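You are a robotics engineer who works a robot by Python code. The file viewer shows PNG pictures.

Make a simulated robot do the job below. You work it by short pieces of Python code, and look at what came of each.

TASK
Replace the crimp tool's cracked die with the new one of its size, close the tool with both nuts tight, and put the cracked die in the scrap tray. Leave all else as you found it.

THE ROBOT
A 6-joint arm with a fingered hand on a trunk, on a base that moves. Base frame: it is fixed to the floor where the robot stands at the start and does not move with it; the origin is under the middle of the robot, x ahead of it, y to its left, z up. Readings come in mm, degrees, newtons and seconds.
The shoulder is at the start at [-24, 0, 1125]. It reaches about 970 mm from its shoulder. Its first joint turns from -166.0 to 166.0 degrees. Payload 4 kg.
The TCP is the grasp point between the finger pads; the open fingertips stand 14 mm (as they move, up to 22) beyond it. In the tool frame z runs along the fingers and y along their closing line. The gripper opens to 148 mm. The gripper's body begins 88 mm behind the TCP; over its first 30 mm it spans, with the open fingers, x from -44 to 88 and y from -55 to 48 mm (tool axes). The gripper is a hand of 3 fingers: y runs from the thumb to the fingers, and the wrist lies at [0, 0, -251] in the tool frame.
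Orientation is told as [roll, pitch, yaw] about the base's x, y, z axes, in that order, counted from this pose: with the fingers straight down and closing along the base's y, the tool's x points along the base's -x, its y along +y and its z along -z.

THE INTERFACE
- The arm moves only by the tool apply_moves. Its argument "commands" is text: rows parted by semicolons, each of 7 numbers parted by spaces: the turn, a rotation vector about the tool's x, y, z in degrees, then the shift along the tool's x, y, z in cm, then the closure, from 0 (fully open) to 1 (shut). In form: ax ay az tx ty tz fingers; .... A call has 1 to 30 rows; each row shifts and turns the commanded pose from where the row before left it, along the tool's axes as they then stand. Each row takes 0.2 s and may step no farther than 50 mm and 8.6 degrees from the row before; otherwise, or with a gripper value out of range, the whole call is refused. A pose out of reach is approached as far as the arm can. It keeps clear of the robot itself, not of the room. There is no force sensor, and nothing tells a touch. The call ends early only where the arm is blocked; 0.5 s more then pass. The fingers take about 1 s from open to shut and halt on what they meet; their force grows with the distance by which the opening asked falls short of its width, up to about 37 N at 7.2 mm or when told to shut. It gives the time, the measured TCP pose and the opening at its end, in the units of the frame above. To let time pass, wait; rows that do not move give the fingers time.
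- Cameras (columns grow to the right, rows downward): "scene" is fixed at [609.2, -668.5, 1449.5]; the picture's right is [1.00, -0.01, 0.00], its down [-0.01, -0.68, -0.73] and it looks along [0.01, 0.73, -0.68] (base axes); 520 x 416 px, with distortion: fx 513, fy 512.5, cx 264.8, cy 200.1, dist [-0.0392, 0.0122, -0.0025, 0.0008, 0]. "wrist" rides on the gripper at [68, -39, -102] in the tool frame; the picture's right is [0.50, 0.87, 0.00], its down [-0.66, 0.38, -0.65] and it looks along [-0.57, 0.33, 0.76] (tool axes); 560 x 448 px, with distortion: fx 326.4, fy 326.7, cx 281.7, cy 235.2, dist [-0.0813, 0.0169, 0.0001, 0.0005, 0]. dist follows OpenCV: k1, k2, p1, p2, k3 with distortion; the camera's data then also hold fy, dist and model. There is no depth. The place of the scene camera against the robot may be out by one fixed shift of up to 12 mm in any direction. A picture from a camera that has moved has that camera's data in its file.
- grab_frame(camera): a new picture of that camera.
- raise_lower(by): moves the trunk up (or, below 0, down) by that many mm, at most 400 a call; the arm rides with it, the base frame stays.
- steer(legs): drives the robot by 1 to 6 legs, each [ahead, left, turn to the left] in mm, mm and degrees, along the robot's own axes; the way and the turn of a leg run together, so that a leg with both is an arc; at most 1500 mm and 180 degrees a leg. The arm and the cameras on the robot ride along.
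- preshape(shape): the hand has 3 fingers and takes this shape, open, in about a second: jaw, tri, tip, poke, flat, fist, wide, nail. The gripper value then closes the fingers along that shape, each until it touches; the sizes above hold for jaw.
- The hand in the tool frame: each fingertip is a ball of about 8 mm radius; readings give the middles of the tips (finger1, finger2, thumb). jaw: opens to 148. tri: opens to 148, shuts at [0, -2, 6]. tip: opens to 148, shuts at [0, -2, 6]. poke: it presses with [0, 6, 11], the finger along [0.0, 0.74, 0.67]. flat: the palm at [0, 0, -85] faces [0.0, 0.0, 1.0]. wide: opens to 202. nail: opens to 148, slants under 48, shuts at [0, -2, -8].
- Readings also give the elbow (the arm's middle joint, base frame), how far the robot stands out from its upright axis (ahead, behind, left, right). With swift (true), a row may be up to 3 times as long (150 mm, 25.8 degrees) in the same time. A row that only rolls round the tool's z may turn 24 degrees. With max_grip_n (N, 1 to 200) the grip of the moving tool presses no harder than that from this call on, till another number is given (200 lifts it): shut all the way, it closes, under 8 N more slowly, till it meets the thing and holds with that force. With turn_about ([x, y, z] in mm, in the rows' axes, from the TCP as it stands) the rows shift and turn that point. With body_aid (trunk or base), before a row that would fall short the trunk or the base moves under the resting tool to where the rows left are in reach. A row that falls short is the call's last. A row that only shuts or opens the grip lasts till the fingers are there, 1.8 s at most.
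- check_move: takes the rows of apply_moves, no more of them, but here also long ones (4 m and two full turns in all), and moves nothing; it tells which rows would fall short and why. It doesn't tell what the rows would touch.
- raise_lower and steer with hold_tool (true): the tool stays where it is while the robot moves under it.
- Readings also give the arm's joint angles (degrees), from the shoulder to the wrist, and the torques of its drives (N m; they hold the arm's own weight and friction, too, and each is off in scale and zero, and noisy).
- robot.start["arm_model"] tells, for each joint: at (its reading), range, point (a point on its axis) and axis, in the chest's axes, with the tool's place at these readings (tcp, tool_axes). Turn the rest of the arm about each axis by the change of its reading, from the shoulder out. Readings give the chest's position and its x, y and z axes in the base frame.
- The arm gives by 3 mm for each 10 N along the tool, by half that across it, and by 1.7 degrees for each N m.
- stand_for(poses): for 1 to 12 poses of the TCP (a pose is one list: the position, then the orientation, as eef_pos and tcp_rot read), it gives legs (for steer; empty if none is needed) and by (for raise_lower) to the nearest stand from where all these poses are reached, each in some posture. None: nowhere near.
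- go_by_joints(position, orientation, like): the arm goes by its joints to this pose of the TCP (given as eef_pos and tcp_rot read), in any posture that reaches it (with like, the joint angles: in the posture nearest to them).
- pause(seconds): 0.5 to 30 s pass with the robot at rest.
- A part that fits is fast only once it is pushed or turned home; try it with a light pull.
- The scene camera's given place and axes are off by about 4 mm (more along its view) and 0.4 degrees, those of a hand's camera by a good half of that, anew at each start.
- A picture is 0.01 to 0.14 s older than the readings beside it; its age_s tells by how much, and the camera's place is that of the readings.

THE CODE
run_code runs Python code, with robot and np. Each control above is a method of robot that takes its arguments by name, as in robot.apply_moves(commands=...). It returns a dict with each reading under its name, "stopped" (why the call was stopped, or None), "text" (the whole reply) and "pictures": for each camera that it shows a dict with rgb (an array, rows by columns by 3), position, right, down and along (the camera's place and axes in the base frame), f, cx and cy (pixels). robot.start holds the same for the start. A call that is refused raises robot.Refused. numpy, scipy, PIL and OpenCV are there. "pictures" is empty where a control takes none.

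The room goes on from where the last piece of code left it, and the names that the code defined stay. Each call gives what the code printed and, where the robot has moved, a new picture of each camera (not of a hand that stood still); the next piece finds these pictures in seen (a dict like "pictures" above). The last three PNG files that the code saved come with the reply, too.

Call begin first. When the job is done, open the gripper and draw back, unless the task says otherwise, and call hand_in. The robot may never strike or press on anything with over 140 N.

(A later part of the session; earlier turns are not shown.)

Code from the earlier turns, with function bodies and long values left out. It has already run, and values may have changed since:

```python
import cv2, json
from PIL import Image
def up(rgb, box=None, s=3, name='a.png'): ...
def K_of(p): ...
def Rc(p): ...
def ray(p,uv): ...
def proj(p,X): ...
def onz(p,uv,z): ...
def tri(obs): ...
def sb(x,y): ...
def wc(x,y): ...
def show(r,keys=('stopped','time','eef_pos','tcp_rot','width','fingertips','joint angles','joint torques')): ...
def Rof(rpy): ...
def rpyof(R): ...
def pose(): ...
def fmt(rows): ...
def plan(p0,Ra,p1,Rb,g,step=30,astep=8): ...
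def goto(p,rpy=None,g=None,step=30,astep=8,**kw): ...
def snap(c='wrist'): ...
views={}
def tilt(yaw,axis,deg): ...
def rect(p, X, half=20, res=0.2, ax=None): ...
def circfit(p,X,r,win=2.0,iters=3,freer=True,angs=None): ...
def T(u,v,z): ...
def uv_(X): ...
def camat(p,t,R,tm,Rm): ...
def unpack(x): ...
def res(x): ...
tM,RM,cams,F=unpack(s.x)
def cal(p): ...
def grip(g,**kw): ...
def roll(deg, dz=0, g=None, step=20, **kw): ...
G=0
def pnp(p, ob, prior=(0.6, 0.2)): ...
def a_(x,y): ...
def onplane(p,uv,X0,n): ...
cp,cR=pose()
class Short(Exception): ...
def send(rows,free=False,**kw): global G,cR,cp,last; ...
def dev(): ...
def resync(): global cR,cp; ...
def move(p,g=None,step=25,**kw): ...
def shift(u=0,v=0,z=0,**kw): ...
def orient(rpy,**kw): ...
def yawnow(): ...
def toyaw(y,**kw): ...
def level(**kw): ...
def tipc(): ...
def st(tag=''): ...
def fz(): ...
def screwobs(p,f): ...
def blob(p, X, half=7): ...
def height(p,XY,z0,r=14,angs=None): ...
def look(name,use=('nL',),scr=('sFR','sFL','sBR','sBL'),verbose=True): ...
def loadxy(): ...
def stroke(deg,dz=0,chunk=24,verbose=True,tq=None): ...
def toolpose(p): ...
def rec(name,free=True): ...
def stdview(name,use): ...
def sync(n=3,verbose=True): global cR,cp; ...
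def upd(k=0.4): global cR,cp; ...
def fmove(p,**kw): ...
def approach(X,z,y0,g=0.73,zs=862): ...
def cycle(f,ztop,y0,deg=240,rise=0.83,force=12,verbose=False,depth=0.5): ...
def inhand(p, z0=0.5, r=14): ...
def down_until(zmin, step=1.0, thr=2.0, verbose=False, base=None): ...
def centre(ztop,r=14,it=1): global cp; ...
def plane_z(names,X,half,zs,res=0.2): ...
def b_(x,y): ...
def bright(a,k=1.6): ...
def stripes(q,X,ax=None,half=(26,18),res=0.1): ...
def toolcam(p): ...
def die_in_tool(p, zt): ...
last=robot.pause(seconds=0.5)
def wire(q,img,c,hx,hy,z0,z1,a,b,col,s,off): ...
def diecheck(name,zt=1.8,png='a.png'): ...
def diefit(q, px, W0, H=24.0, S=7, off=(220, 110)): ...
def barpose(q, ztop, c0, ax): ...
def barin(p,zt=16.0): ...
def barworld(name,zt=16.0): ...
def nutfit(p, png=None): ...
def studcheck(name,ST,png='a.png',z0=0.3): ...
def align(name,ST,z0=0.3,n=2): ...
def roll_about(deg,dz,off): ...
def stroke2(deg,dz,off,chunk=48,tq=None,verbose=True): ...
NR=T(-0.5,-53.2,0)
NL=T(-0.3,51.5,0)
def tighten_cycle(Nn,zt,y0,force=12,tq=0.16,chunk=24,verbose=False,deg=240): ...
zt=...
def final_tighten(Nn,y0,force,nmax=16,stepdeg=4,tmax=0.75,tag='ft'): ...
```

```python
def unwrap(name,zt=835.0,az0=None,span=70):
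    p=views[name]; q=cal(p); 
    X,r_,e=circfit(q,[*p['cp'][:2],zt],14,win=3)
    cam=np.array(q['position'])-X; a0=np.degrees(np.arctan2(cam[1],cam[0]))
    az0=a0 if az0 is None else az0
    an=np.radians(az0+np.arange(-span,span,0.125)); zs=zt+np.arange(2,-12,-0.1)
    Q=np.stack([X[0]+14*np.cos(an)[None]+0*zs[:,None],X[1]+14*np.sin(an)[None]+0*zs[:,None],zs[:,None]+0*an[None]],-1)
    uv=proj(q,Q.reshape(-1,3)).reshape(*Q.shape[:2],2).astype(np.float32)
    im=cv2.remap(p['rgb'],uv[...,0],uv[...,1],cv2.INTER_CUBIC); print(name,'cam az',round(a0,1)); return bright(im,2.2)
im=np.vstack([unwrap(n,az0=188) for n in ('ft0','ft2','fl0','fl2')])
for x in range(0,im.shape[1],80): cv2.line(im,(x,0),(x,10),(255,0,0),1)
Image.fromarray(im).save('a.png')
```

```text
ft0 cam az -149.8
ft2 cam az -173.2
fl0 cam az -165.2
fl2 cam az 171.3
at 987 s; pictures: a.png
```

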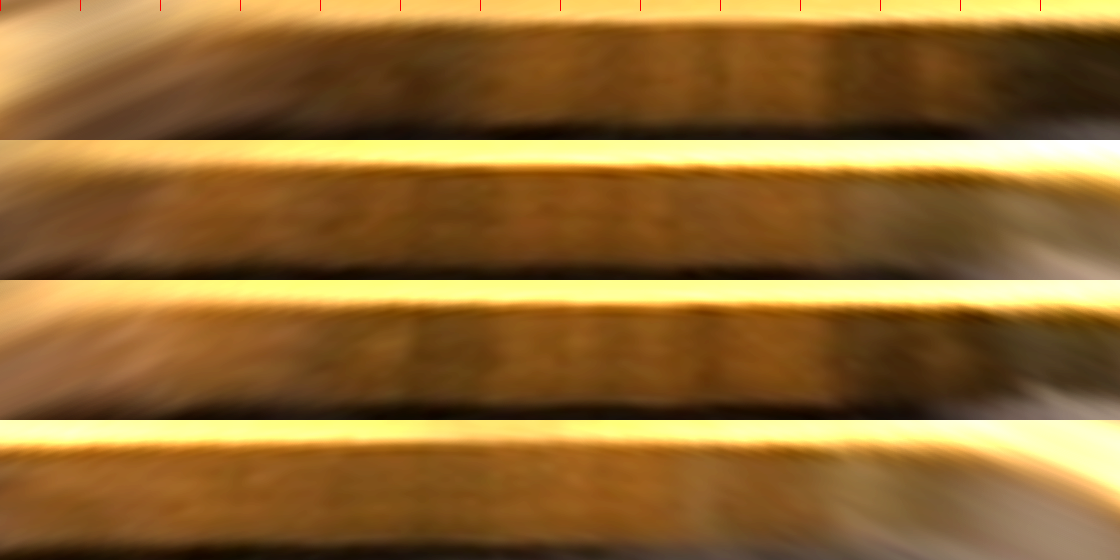

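```python
final_tighten(NR,-76.15,18,nmax=14,stepdeg=2,tmax=0.35,tag='fr')
im=np.vstack([unwrap(n,az0=122) for n in ('fr0','fr2')])
for x in range(0,im.shape[1],80): cv2.line(im,(x,0),(x,10),(255,0,0),1)
Image.fromarray(im).save('b.png')
```

```text
off [ 0.47 -0.03] 14.17
off [-0.    0.38] 14.18
grip t995 cmd [ -0.49 -52.76 835.22] yaw-76.3 dev [ 0.51 -0.25 -0.82  0.04 -0.   -0.05] w 27.4 tipc [-0.17  0.32 19.62  5.17] J7 -2.2 T [-0.2, -18.44, -4.73, -0.06, -0.02, -0.02]
0 tq 0.01 w 25.8 tipc [-0.81 -0.05 19.26  4.97] load 1 0 T1 -19.66
1 tq 0.03 w 25.7 tipc [-0.81 -0.05 19.26  4.97] load 3 0 T1 -19.71
2 tq 0.04 w 25.7 tipc [-0.81 -0.05 19.26  4.97] load 4 1 T1 -19.77
3 tq 0.12 w 25.7 tipc [ 0.69 -0.39 18.93  4.73] load 4 -0 T1 -19.77
4 tq 0.12 w 25.7 tipc [ 0.69 -0.39 18.93  4.73] load 3 -0 T1 -20.0
5 tq 0.19 w 25.7 tipc [-0.2  -0.85 18.45  4.87] load 2 -0 T1 -20.0
6 tq 0.21 w 25.4 tipc [-0.2  -0.85 18.45  4.87] load 0 0 T1 -19.64
7 tq 0.05 w 25.4 tipc [-0.62 -0.4  18.91  4.6 ] load 3 3 T1 -18.76
8 tq -0.05 w 25.0 tipc [-0.67 -0.58 18.72  4.87] load 2 3 T1 -19.43
9 tq -0.07 w 24.9 tipc [-0.09 -0.48 18.82  5.27] load 2 2 T1 -19.69
10 tq -0.05 w 24.8 tipc [-0.82 -0.32 18.99  4.97] load 2 3 T1 -18.32
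11 tq 0.00 w 25.4 tipc [ 0.85 -0.07 19.26  5.2 ] load 1 3 T1 -19.06
12 tq 0.04 w 26.1 tipc [ 0.07 -0.52 18.78  4.67] load 1 3 T1 -18.21
13 tq 0.03 w 25.9 tipc [ 0.05 -1.21 19.1   4.87] load 0 2 T1 -18.12
fr0 cam az 135.5
fr2 cam az 107.7
at 1006 s; pictures: scene, wrist, a.png, b.png
```

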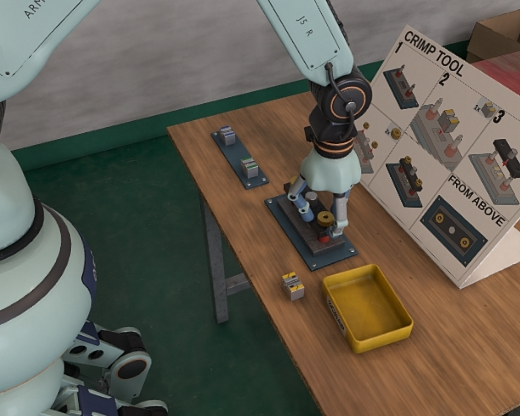

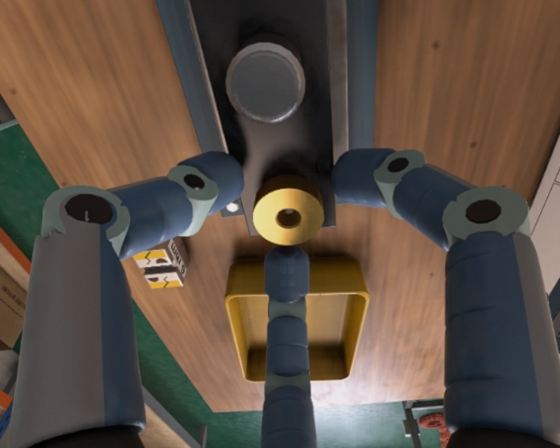

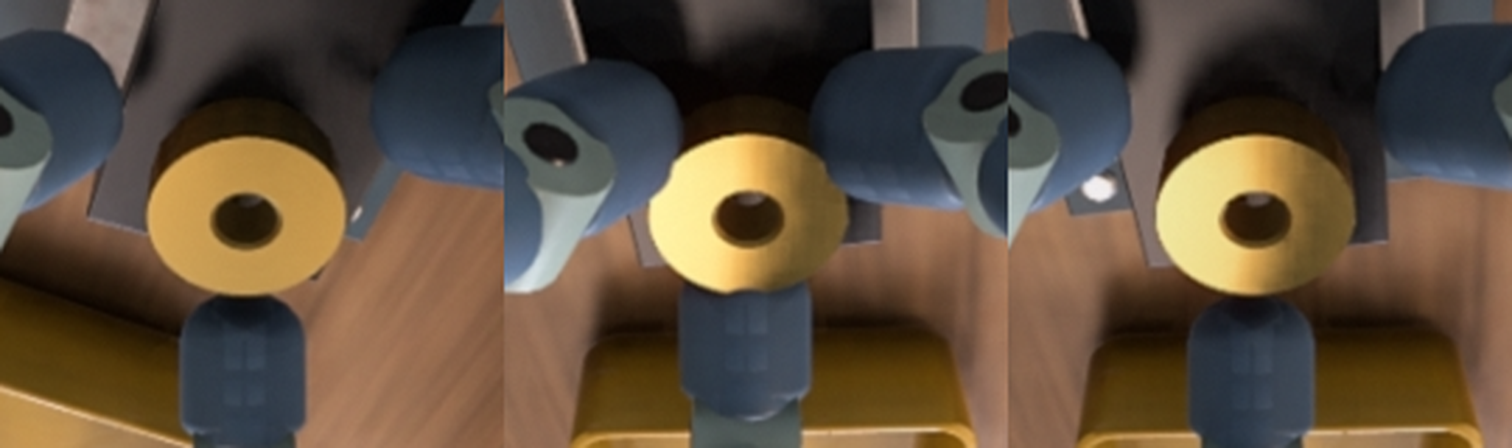

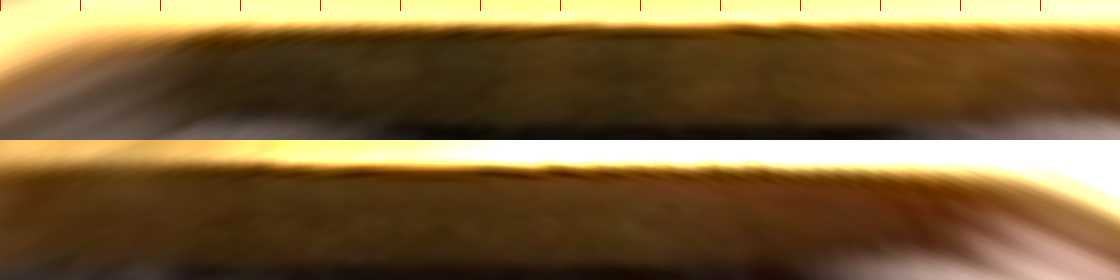

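```python
def tight_log(Nn,y0,force,n,stepdeg,tag,tmax=0.5,zt=835.0):
    grip(0.73); approach(Nn,835.2,y0)
    for i in range(2):
        p=rec('tc'); X,r_,e,_,_=inhand(p,cp[2]-zt); d=cR@np.array([X[0]+0.2,X[1]-0.2,0]); print('off',X[:2],round(r_,2))
        if e<0.2 and 0.6<np.linalg.norm(d)<3.5: move(cp+d*0.7)
        else: break
    names=[tag+'_pre']; rec(names[0]); grip(1.0,max_grip_n=force); st('grip'); w0=last['width']
    for i in range(n):
        roll(-stepdeg); t7=last['joint torques'][6]+0.07; fx,fy=loadxy()
        tp=np.array(last['fingertips']); az=(np.degrees(np.arctan2(tp[:,1],tp[:,0]))-[30,150,-90])
        print(i,'tq %.2f'%t7,'w',last['width'],'lag',az.round(0),'z',tp[:,2],'load %.0f %.0f'%(fx,fy),'T1',fz())
        names.append('%s_%d'%(tag,i)); rec(names[-1])
        if abs(last['width']-w0)>3.5 or np.hypot(fx,fy)>12: print('GUARD'); break
        if abs(t7)>tmax: break
    grip(0.73); roll(y0-yawnow()); names.append(tag+'_post'); rec(names[-1]); return names
def unw(name,Nn,az0,span=50,zt=835.0):
    p=views[name]; q=cal(p); X,r_,e=circfit(q,[*p['cp'][:2],zt],14,win=3); X2,_,_=circfit(q,X,14,win=1)
    an=np.radians(az0+np.arange(-span,span,0.1)); zs=zt+np.arange(-1,-9.5,-0.17)
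    Q=np.stack([X2[0]+14*np.cos(an)[None]+0*zs[:,None],X2[1]+14*np.sin(an)[None]+0*zs[:,None],zs[:,None]+0*an[None]],-1)
    uv=proj(q,Q.reshape(-1,3)).reshape(*Q.shape[:2],2).astype(np.float32)
    im=cv2.remap(p['rgb'],uv[...,0],uv[...,1],cv2.INTER_CUBIC).astype(float); 
    return np.clip(im*110/np.median(im[...,0]),0,255).astype(np.uint8)
nm=tight_log(NR,30,15,14,2.5,'r2')
im=np.vstack([unw(n,NR,222) for n in nm])
for x in range(0,im.shape[1],100): cv2.line(im,(x,0),(x,10),(255,0,0),1)
Image.fromarray(im).save('a.png')
up(np.hstack([bright(views[n]['rgb'][150:270,225:355]) for n in (nm[0],nm[-1])]),None,5,'b.png')
```

```text
off [ 1.21 -0.23] 14.0
off [-0.64  0.76] 14.1
grip t1014 cmd [ -1.38 -52.98 835.44] yaw29.8 dev [ 0.74 -2.19 -0.34  0.1   0.39 -0.04] w 23.9 tipc [ 1.58  3.14 20.18  5.93] J7 -108.3 T [-1.7, -18.72, -5.14, 0.34, -0.59, 0.01]
0 tq 0.09 w 23.6 lag [-6. -0.  1.] z [5.8 6.  6.1] load 0 -3 T1 -19.06
1 tq 0.08 w 23.6 lag [-8. -0.  1.] z [6.  6.  6.1] load 2 -2 T1 -19.36
2 tq 0.20 w 23.6 lag [-9. -0. -2.] z [6.4 6.  5.3] load 3 -4 T1 -19.62
3 tq 0.20 w 23.5 lag [-9. -0. -0.] z [6.4 6.  5. ] load 4 -4 T1 -19.89
4 tq 0.20 w 23.3 lag [-9.  1. -0.] z [6.4 6.  5. ] load 3 -6 T1 -20.2
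5 tq 0.25 w 23.7 lag [-12.   1.   0.] z [5.2 6.  4.9] load 4 -7 T1 -20.74
6 tq 0.29 w 23.4 lag [-13.   1.   0.] z [6.7 6.  4.9] load 4 -7 T1 -20.1
7 tq 0.32 w 23.4 lag [-15.   1.   0.] z [5.2 5.9 4.9] load 5 -6 T1 -20.28
8 tq 0.30 w 23.4 lag [-17.   1.   0.] z [6.2 5.9 4.9] load 4 -7 T1 -20.47
9 tq 0.24 w 23.4 lag [-18.   1.   0.] z [5.4 5.9 4.9] load 4 -7 T1 -20.64
10 tq 0.31 w 22.9 lag [-23.   4.   0.] z [5.5 5.8 4.9] load 4 -7 T1 -20.52
11 tq 0.29 w 22.7 lag [-23.   3.   0.] z [5.5 6.2 4.9] load 4 -7 T1 -20.57
12 tq 0.24 w 22.9 lag [-25.   3.  -1.] z [6.5 6.2 4.6] load 4 -7 T1 -20.25
13 tq 0.28 w 23.9 lag [-27.   9.  -1.] z [5.3 5.1 4.6] load 3 -9 T1 -20.83
at 1024 s; pictures: scene, wrist, a.png, b.png
```

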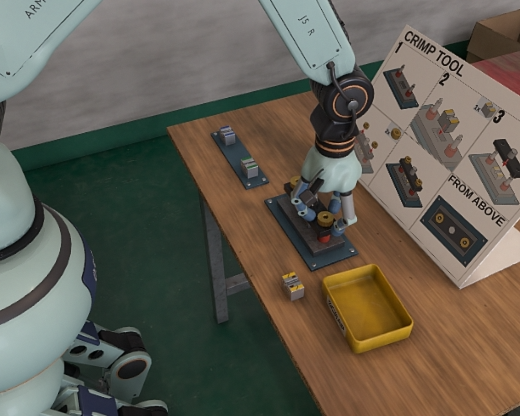

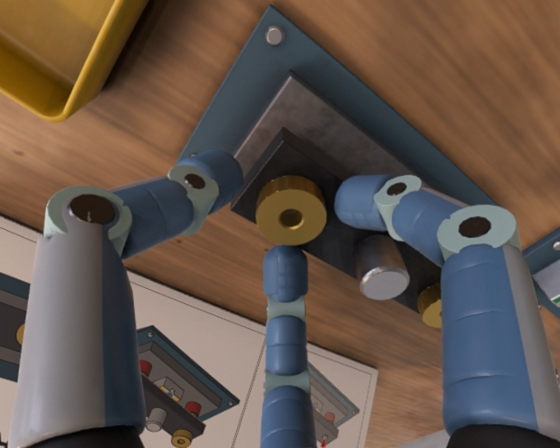

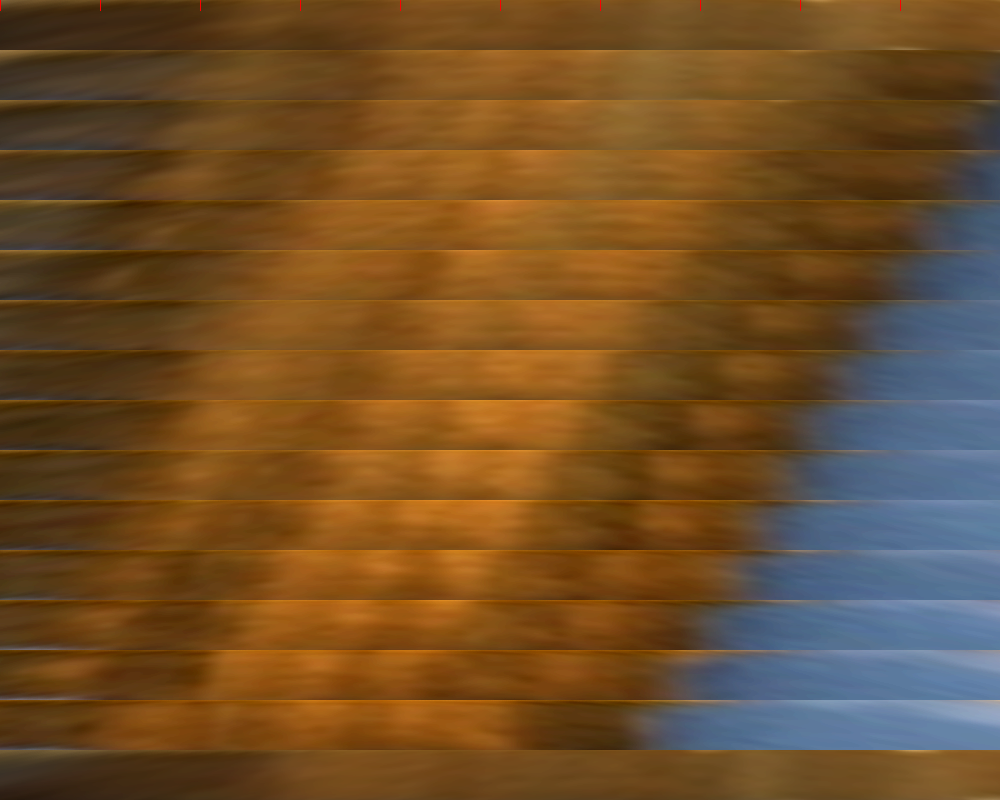

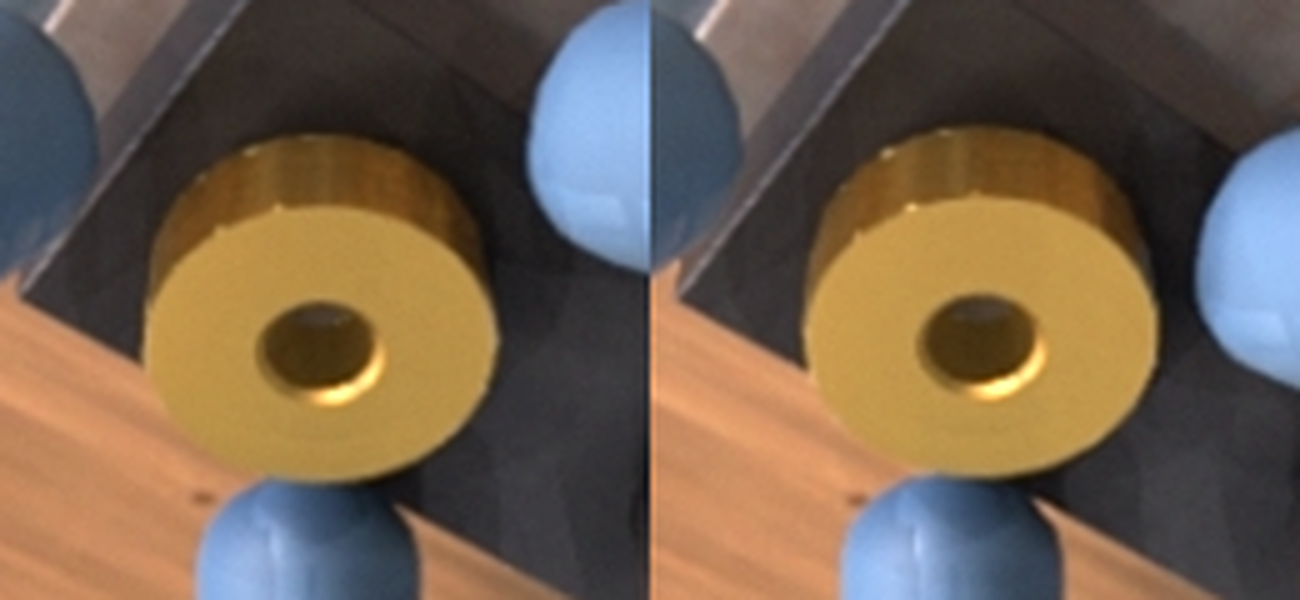

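```python
move([*cp[:2],866],step=10); upd(0.6); grip(0.0); sync(3)
def both(name):
    q=cams[name]; out=[]
    for f in('nR','nL'):
        z,o,r_,e=height(q,F[f],835.3); out.append(z)
    return np.round(out,2)
for nm_,pos,y in (('v2',T(0,0,880),-6.15),('v6',T(0,0,880),-186.15)):
    toyaw(y); upd(); fmove(pos); level(); q=look(nm_,use=())
for old in ('c2','c6'):
    p=views[old]; q=cal(p); ob=[]
    for f in ('sFR','sFL','sBR','sBL'):
        X=blob(q,F[f]); 
        if X is not None: ob.append((F[f],proj(q,X)[0],0.4))
    cams[old+'s']=pnp(p,ob)[0]
def two(a,b):
    out={}
    for f,X0,rad in (('nR',F['nR'],14),('nL',F['nL'],14),('knob',T(0,-0.6,841.3),11)):
        ob=[]
        for n in(a,b):
            X,r_,e=circfit(cams[n],X0,rad,win=1.2); ob.append((cams[n],proj(cams[n],X)[0]))
        out[f]=uv_(tri(ob)[0])
    return out
print('start',two('c2s','c6s')); print('now  ',two('v2','v6'))
up(np.vstack([bright(rect(cams[n],T(0,0,821),(80,35),0.125),1.3) for n in('c2s','v2')]),None,1,'a.png')
```

```text
sync [ 0.84 -1.23 -1.04 -0.2   0.04  0.07]
v2 ['sFR', 'sFL'] corr [-0.53  0.14 -0.13  0.05  0.11  0.03] cost 0.7 tool-cmd [-0.51  0.05 -0.3 ]
v6 ['sBR', 'sBL'] corr [-0.84  0.2   0.7   0.1   0.15  0.03] cost 2.5 tool-cmd [-0.98  0.02  0.74]
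start {'nR': array([ -0.3 , -53.02, 835.29]), 'nL': array([ -0.03,  52.72, 835.03]), 'knob': array([ -0.24,  -0.07, 841.11])}
now   {'nR': array([ -0.18, -53.4 , 834.7 ]), 'nL': array([ -0.02,  52.34, 834.93]), 'knob': array([  0.26,  -0.63, 840.76])}
at 1034 s; pictures: scene, wrist, a.png
```

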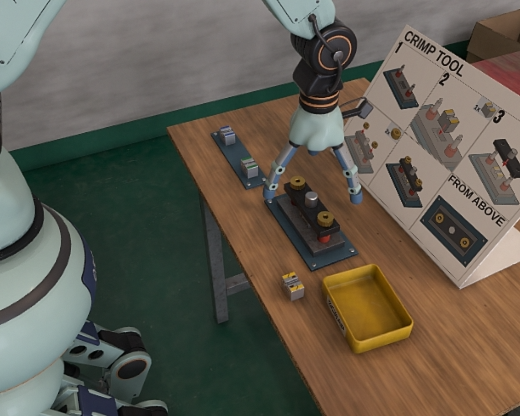

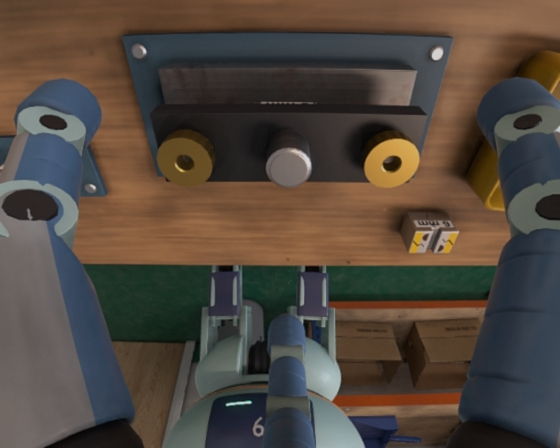

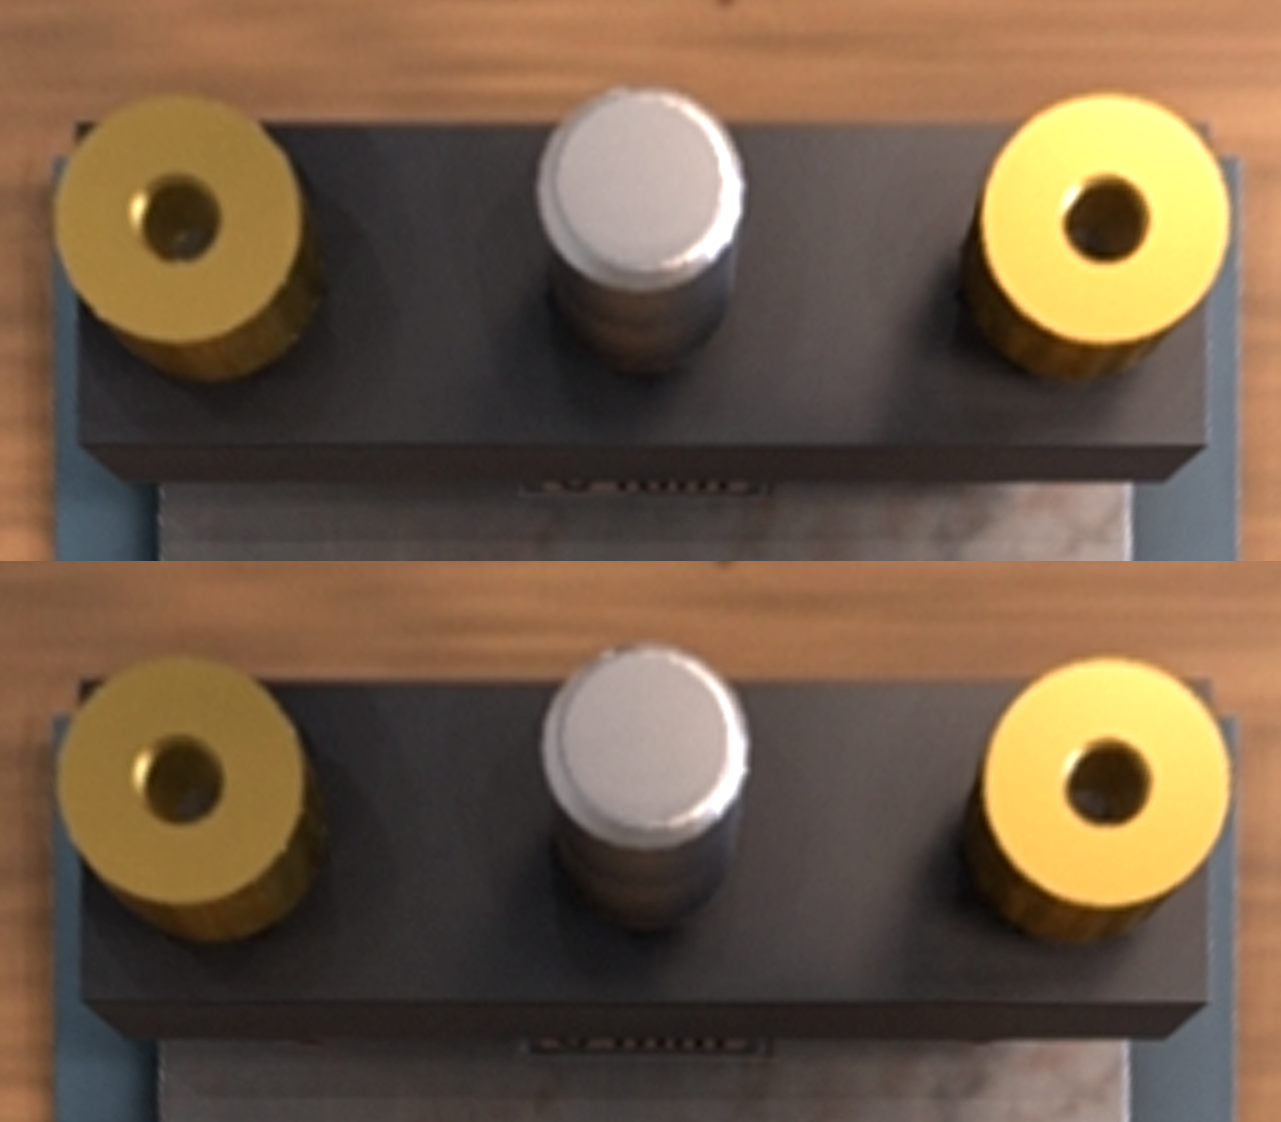

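```python
def setup(Nn,y0,z=837.0,zt=835.0):
    if G!=0.73: grip(0.73)
    approach(Nn,z,y0)
    for i in range(3):
        p=rec('tc'); X,r_,e,_,_=inhand(p,cp[2]-zt); d=cR@np.array([X[0]+0.1,X[1]-0.1,0]); print('off',X[:2],round(r_,2),'dev',dev()[:3])
        if e<0.2 and 0.6<np.linalg.norm(d)<3.5: move(cp+d*0.5)
        else: break
def turnlog(force,n,stepdeg,tag,tmax=0.5,release=True,dogrip=True):
    names=[tag+'_pre']; rec(names[0])
    if dogrip: grip(1.0,max_grip_n=force); st('grip')
    w0=last['width']
    for i in range(n):
        roll(-stepdeg); t7=last['joint torques'][6]+0.07; fx,fy=loadxy()
        tp=np.array(last['fingertips']); az=(np.degrees(np.arctan2(tp[:,1],tp[:,0]))-[30,150,-90])
        print(i,'yaw %.0f'%yawnow(),'tq %.2f'%t7,'w',last['width'],'lag',az.round(0),'z',tp[:,2],'load %.0f %.0f'%(fx,fy),'T1',fz())
        names.append('%s_%d'%(tag,i)); rec(names[-1])
        if abs(last['width']-w0)>3.5 or np.hypot(fx,fy)>12: print('GUARD'); break
        if abs(t7)>tmax: break
    if release: grip(0.73); names.append(tag+'_post'); rec(names[-1])
    return names
def strips(nm,az0,png='a.png',span=60):
    im=np.vstack([unw(n,None,az0,span) for n in nm])
    for x in range(0,im.shape[1],100): cv2.line(im,(x,0),(x,10),(255,0,0),1)
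    Image.fromarray(im).save(png)
toyaw(-6); setup(NR,35)
nm=turnlog(14,14,4,'r3',tmax=0.4); strips(nm,217)
```

```text
off [-0.36  0.36] 14.14 dev [-0.69 -0.56  0.54]
grip t1045 cmd [ -1.07 -53.36 837.36] yaw35.1 dev [-1.09 -0.76  0.24 -0.06  0.01  0.02] w 23.3 tipc [-0.85  0.57 19.39  6.17] J7 -112.8 T [0.42, -18.41, -5.08, -0.08, -0.23, -0.08]
0 yaw 31 tq 0.03 w 23.8 lag [-0. -0.  0.] z [6.2 5.1 6.6] load 0 1 T1 -18.05
1 yaw 27 tq 0.09 w 24.2 lag [-2. -6.  2.] z [5.9 5.4 4.8] load 0 1 T1 -18.18
2 yaw 23 tq 0.09 w 24.5 lag [-3. -6.  2.] z [4.9 5.4 4.8] load 1 0 T1 -18.26
3 yaw 19 tq 0.21 w 24.6 lag [-8. -6.  2.] z [4.4 5.4 4.8] load 1 -0 T1 -18.66
4 yaw 15 tq 0.29 w 24.2 lag [-4. -6.  2.] z [5.3 5.4 4.8] load 2 -2 T1 -20.4
5 yaw 11 tq 0.39 w 24.1 lag [-4. -6.  2.] z [4.6 5.4 4.8] load 1 -3 T1 -20.19
6 yaw 7 tq 0.25 w 23.2 lag [  16. -314.    3.] z [4.7 2.  4.6] load 4 -0 T1 -19.97
7 yaw 3 tq 0.04 w 23.1 lag [   7. -319.    3.] z [6.8 2.9 4.6] load 8 3 T1 -18.96
8 yaw -1 tq -0.09 w 23.4 lag [   1. -330.    3.] z [6.5 3.1 4.6] load 9 6 T1 -17.66
9 yaw -5 tq -0.02 w 23.4 lag [-7. 26.  3.] z [5.5 3.3 4.6] load 9 6 T1 -17.07
10 yaw -9 tq -0.08 w 23.5 lag [-9. 23.  3.] z [6.5 4.3 4.6] load 10 5 T1 -17.96
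11 yaw -13 tq -0.09 w 23.9 lag [-11.  15.   3.] z [6.4 3.7 4.6] load 9 5 T1 -17.97
12 yaw -17 tq -0.06 w 24.1 lag [-11.  10.   3.] z [6.4 4.2 4.6] load 9 3 T1 -18.12
13 yaw -21 tq 0.05 w 24.1 lag [-14.   7.   3.] z [6.2 4.9 4.6] load 11 3 T1 -17.95
at 1056 s; pictures: scene, wrist, a.png
```

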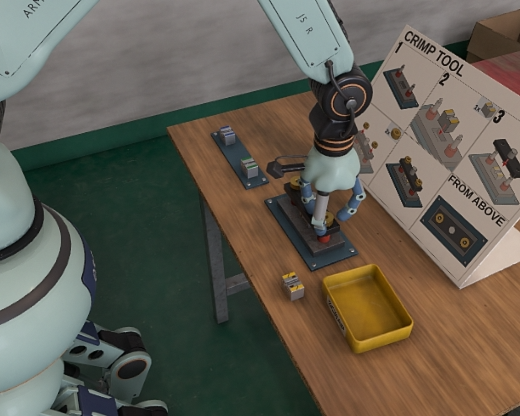

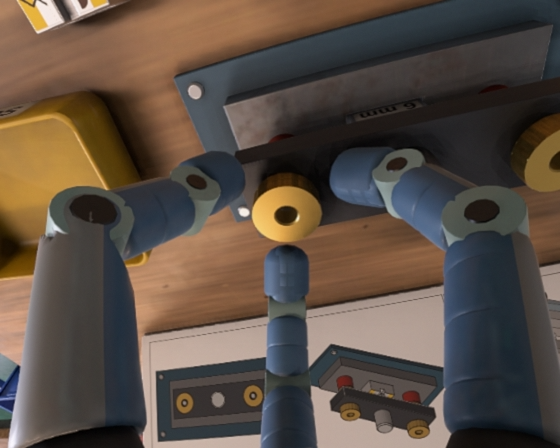

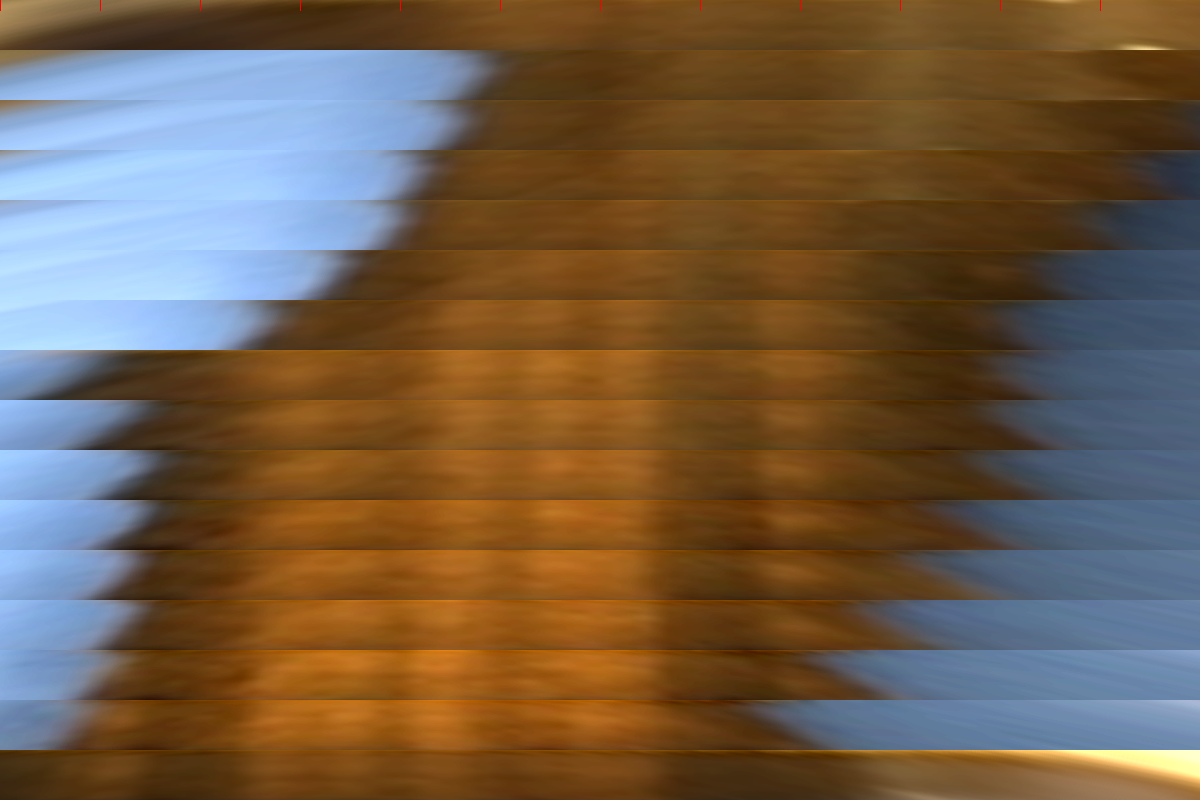

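```python
setup(NL,5)
nm=turnlog(14,12,3,'l3',tmax=0.33); strips(nm,200)
```

```text
off [-0.61  0.54] 14.11 dev [ 0.06 -0.17 -0.48]
off [-0.52  0.4 ] 14.32 dev [ 0.12  1.59 -0.98]
grip t1064 cmd [  0.    51.51 836.68] yaw5.1 dev [ 0.42 -0.81 -1.28 -0.05  0.08  0.01] w 23.8 tipc [ 0.26  0.74 19.44  5.3 ] J7 -68.2 T [-1.17, -18.71, -5.25, 0.13, -0.24, -0.03]
0 yaw 2 tq 0.03 w 23.6 lag [ 0. -3. -1.] z [4.9 4.4 6.3] load 2 -0 T1 -18.34
1 yaw -1 tq 0.07 w 23.6 lag [ 0. -4. -1.] z [4.9 5.1 6.3] load 5 -0 T1 -18.19
2 yaw -4 tq 0.11 w 23.1 lag [ 0. -5.  0.] z [4.9 4.6 6.1] load 5 1 T1 -18.13
3 yaw -7 tq 0.13 w 23.1 lag [ 0. -7. -1.] z [4.9 5.4 6. ] load 5 -1 T1 -19.04
4 yaw -10 tq 0.15 w 23.6 lag [ 0. -7. -1.] z [4.9 5.4 6. ] load 4 -1 T1 -19.68
5 yaw -13 tq 0.23 w 23.2 lag [-3. -7. -1.] z [5.2 5.4 6. ] load 3 -1 T1 -19.75
6 yaw -16 tq 0.35 w 23.2 lag [-1. -7. -1.] z [4.7 5.4 6. ] load 0 -2 T1 -20.22
at 1069 s; pictures: scene, wrist, a.png
```

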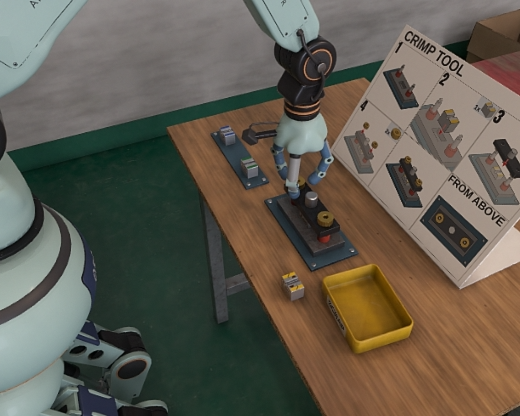

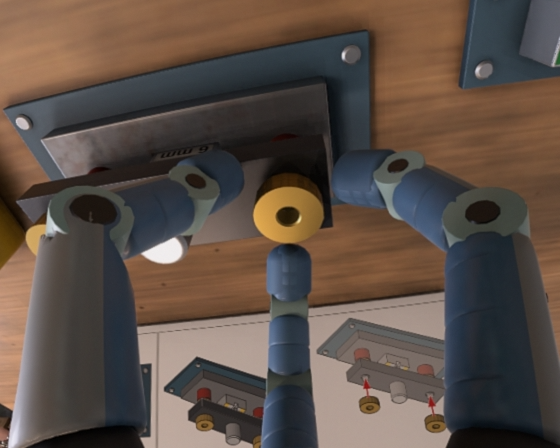

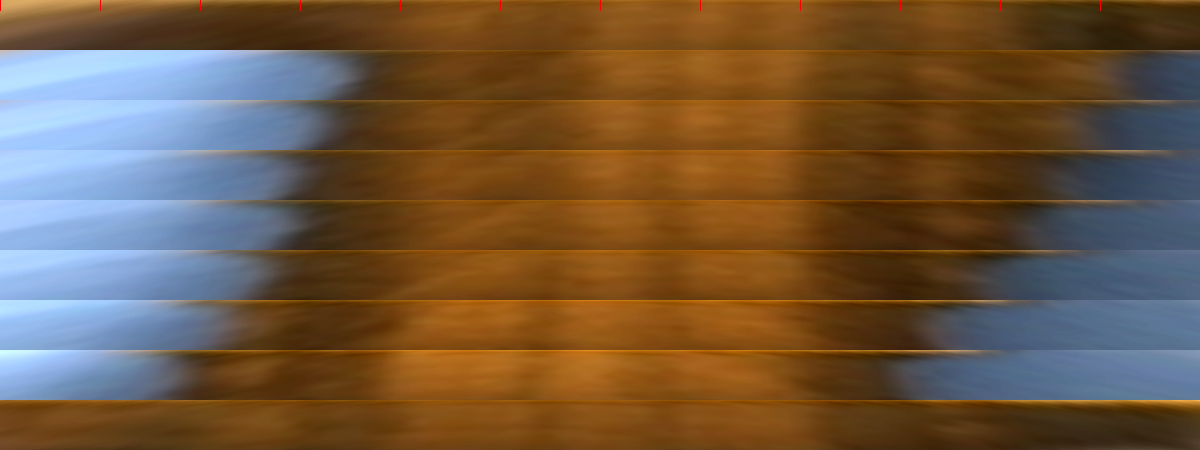

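```python
setup(NL,-12,z=837.3)
nm=turnlog(14,6,-2.5,'l4',tmax=0.13); strips(nm,200,'a.png')
setup(NL,8,z=837.3)
nm2=turnlog(16,12,2.5,'l5',tmax=0.34); strips(nm2,200,'b.png')
```

```text
off [0.29 0.06] 13.95 dev [-0.66 -0.17 -0.48]
grip t1075 cmd [ -0.75  51.58 836.98] yaw-12.1 dev [-0.16 -0.57 -0.58  0.16 -0.16 -0.  ] w 23.9 tipc [-1.13 -0.15 19.46  5.2 ] J7 -51.1 T [-0.44, -18.27, -4.8, -0.03, -0.18, -0.06]
0 yaw -10 tq 0.01 w 23.9 lag [ 1.  1. -1.] z [5.4 5.5 5.6] load 1 -1 T1 -18.74
1 yaw -7 tq 0.00 w 23.4 lag [ 3. -1.  1.] z [4.4 6.5 5.6] load 1 -1 T1 -19.58
2 yaw -5 tq -0.06 w 23.3 lag [3. 3. 1.] z [4.4 5.7 5.6] load 1 -1 T1 -20.75
3 yaw -2 tq -0.21 w 23.4 lag [6. 3. 1.] z [4.9 5.6 5.6] load 2 -1 T1 -19.74
off [-0.34  0.24] 14.08 dev [-0.06 -0.11 -0.48]
grip t1084 cmd [ -0.37  51.45 836.98] yaw8.1 dev [-1.16 -1.11 -0.88  0.09 -0.07  0.02] w 23.1 tipc [-0.45  0.98 18.98  5.77] J7 -71.4 T [-2.06, -19.83, -5.85, 0.23, -0.22, -0.06]
0 yaw 6 tq 0.07 w 22.8 lag [-6.  0.  0.] z [5.4 5.  6.5] load 5 -0 T1 -19.36
1 yaw 3 tq 0.03 w 23.0 lag [-4. -0. -3.] z [5.2 5.9 6.5] load 5 0 T1 -19.28
2 yaw 1 tq 0.15 w 23.0 lag [-9. -6. -3.] z [4.7 4.3 6.5] load 5 1 T1 -19.08
3 yaw -2 tq 0.20 w 22.9 lag [-9. -6. -3.] z [4.7 4.3 6.5] load 6 2 T1 -18.81
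4 yaw -4 tq 0.11 w 22.9 lag [-9. -6. -3.] z [4.7 4.3 6.5] load 7 -0 T1 -19.36
5 yaw -7 tq 0.19 w 23.0 lag [-6. -6. -3.] z [5.5 4.3 6.5] load 6 -1 T1 -19.58
6 yaw -9 tq 0.26 w 22.9 lag [-8. -4. -3.] z [4.3 4.8 6.5] load 3 -1 T1 -20.05
7 yaw -12 tq 0.28 w 22.9 lag [-5. -4. -3.] z [4.6 4.8 6.5] load 4 -0 T1 -19.2
8 yaw -14 tq 0.37 w 22.8 lag [-5. -6. -3.] z [4.6 5.  6.5] load 0 -2 T1 -18.93
at 1090 s; pictures: scene, wrist, a.png, b.png
```

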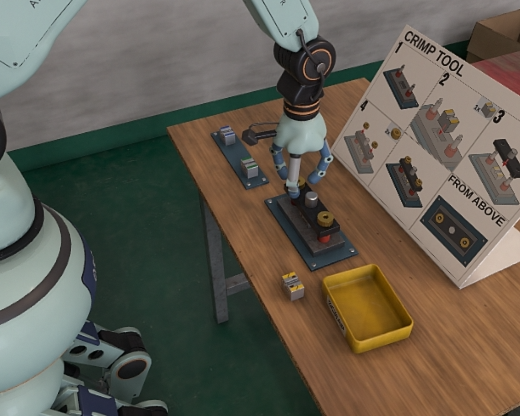

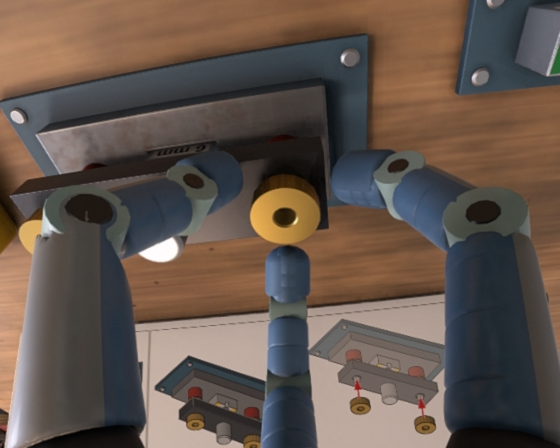

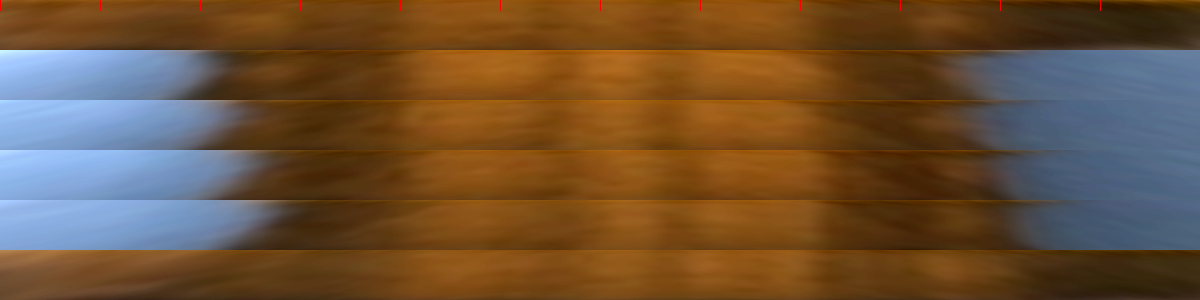

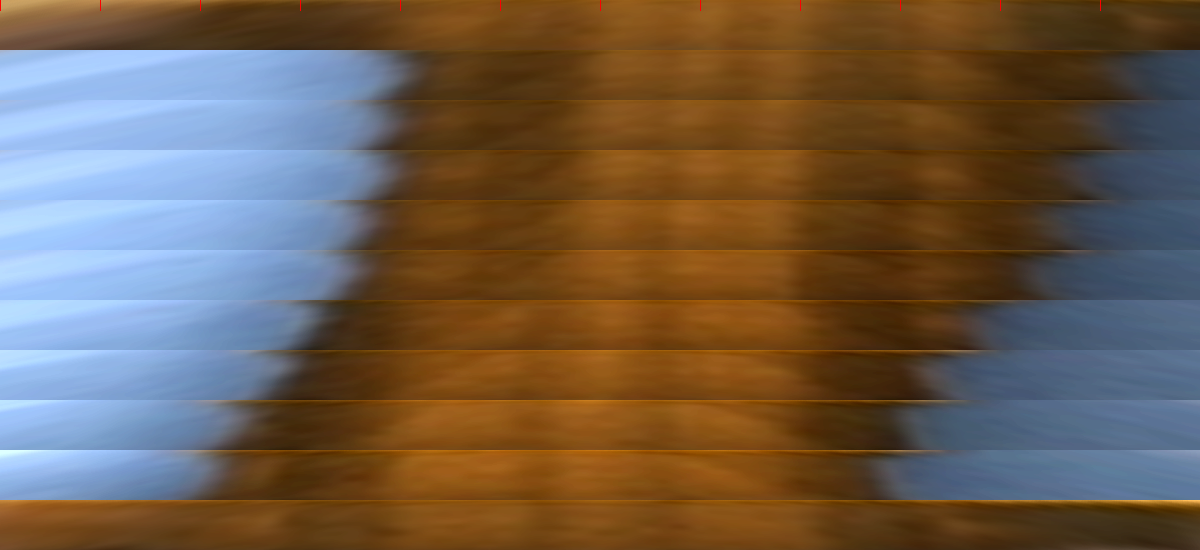

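```python
setup(NR,8,z=837.3)
nm=turnlog(14,6,-2.5,'r4',tmax=0.13); strips(nm,217,'a.png')
setup(NR,30,z=837.3)
nm2=turnlog(16,10,2.5,'r5',tmax=0.33); strips(nm2,217,'b.png')
```

```text
off [ 0.52 -0.05] 14.02 dev [-0.81  0.04 -0.12]
off [0.08 0.27] 14.15 dev [ 0.28  0.05 -1.62]
grip t1096 cmd [ -1.3  -52.95 837.22] yaw8.0 dev [ 0.28  0.15 -1.62 -0.03 -0.14 -0.07] w 25.4 tipc [ 0.49 -0.1  19.7   5.  ] J7 -85.7 T [0.32, -18.37, -4.62, -0.04, -0.16, -0.09]
0 yaw 10 tq 0.02 w 24.0 lag [4. 2. 0.] z [5.1 5.9 6.1] load 0 -0 T1 -18.97
1 yaw 13 tq -0.06 w 24.0 lag [2. 2. 1.] z [5.  5.9 4.7] load 0 0 T1 -21.53
2 yaw 15 tq -0.11 w 24.3 lag [4. 2. 1.] z [4.7 5.9 5.1] load 0 -1 T1 -21.52
3 yaw 18 tq -0.18 w 24.2 lag [6. 2. 1.] z [5.2 4.8 5.1] load 1 -1 T1 -21.62
off [1.02 0.49] 13.94 dev [ 0.33 -0.44 -0.18]
off [0.66 0.83] 14.05 dev [ 0.81 -0.33  0.02]
off [-0.79  0.18] 14.18 dev [ 0.32  0.94 -0.38]
grip t1107 cmd [ -1.08 -53.03 837.18] yaw30.1 dev [ 0.15  0.83 -0.78 -0.15 -0.1   0.01] w 24.4 tipc [-0.56 -0.8  19.31  5.77] J7 -107.7 T [0.43, -18.73, -4.69, -0.12, 0.15, -0.03]
0 yaw 28 tq -0.01 w 24.4 lag [-1. -3.  0.] z [6.1 5.3 6. ] load 0 1 T1 -18.48
1 yaw 25 tq 0.00 w 24.5 lag [-4. -3. -3.] z [6.2 5.3 4.9] load 1 -0 T1 -19.66
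2 yaw 23 tq 0.05 w 24.4 lag [-4. -3. -3.] z [6.2 5.3 4.9] load 0 -0 T1 -20.7
3 yaw 20 tq 0.12 w 24.4 lag [-10.  -7.  -3.] z [6.3 5.4 4.9] load 1 0 T1 -19.87
4 yaw 18 tq 0.20 w 24.4 lag [-10.  -7.  -3.] z [6.3 5.4 4.9] load 1 -0 T1 -19.8
5 yaw 15 tq 0.20 w 24.3 lag [-10.  -7.   0.] z [6.3 5.4 5.2] load 4 0 T1 -19.99
6 yaw 13 tq 0.27 w 24.0 lag [-7. -7.  0.] z [6.4 5.4 5.5] load 2 -1 T1 -20.09
7 yaw 10 tq 0.41 w 24.1 lag [-11.  -7.   0.] z [6.2 5.4 5.5] load 1 -1 T1 -20.2
at 1113 s; pictures: scene, wrist, a.png, b.png
```

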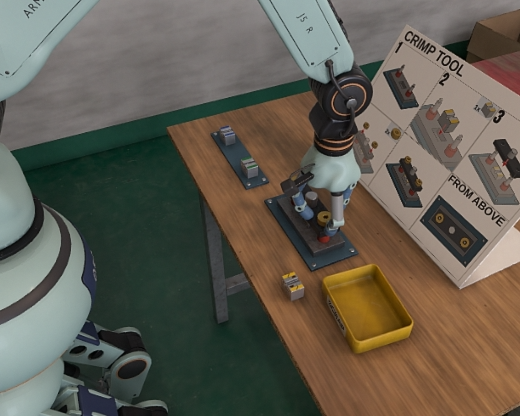

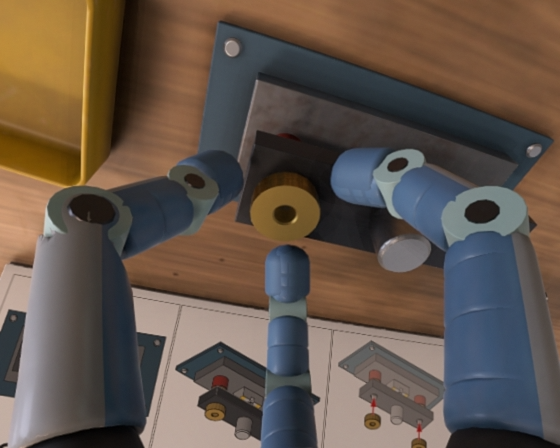

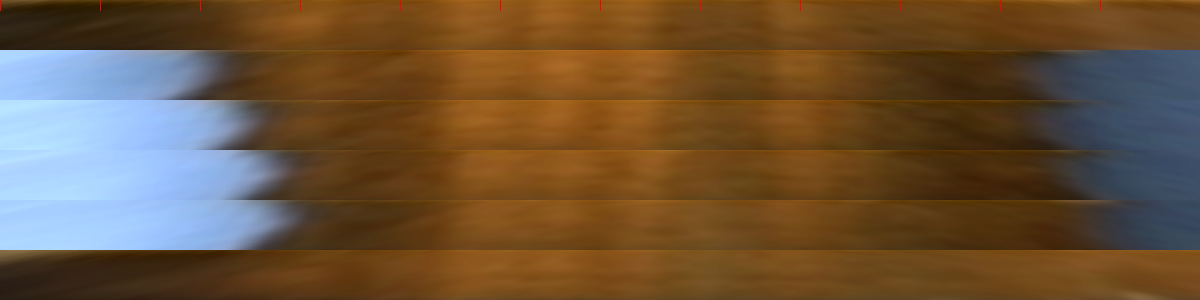

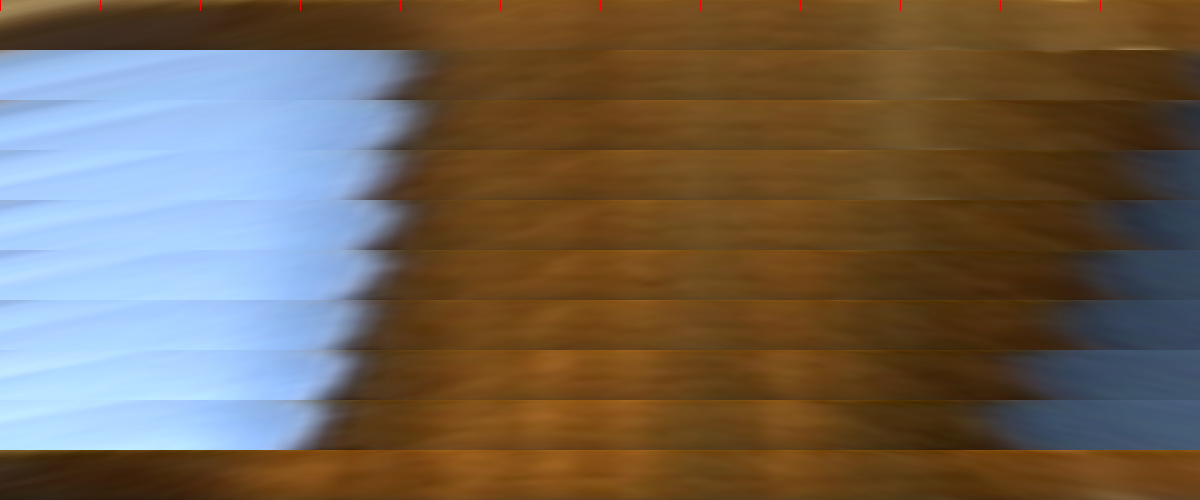

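```python
move([*cp[:2],870],step=10); upd(0.6); grip(0.0); sync(3)
toyaw(-6.15); fmove(T(-40,-190,880)); level(); upd(); qa=cal(rec('t0')); cams['t0']=qa
toyaw(-186.15); upd(); fmove(T(-10,-200,880)); level(); upd(); qb=cal(rec('t1')); cams['t1']=qb
im=np.hstack([rect(q_,T(-17,-215,800),(80,70),0.25) for q_ in (qa,qb)]); Image.fromarray(im).save('a.png')
up(np.hstack([qa['rgb'],qb['rgb']]),None,1.3,'b.png')
```

```text
sync [-0.09  1.55  0.35  0.12  0.18  0.08]
at 1124 s; pictures: scene, wrist, a.png, b.png
```

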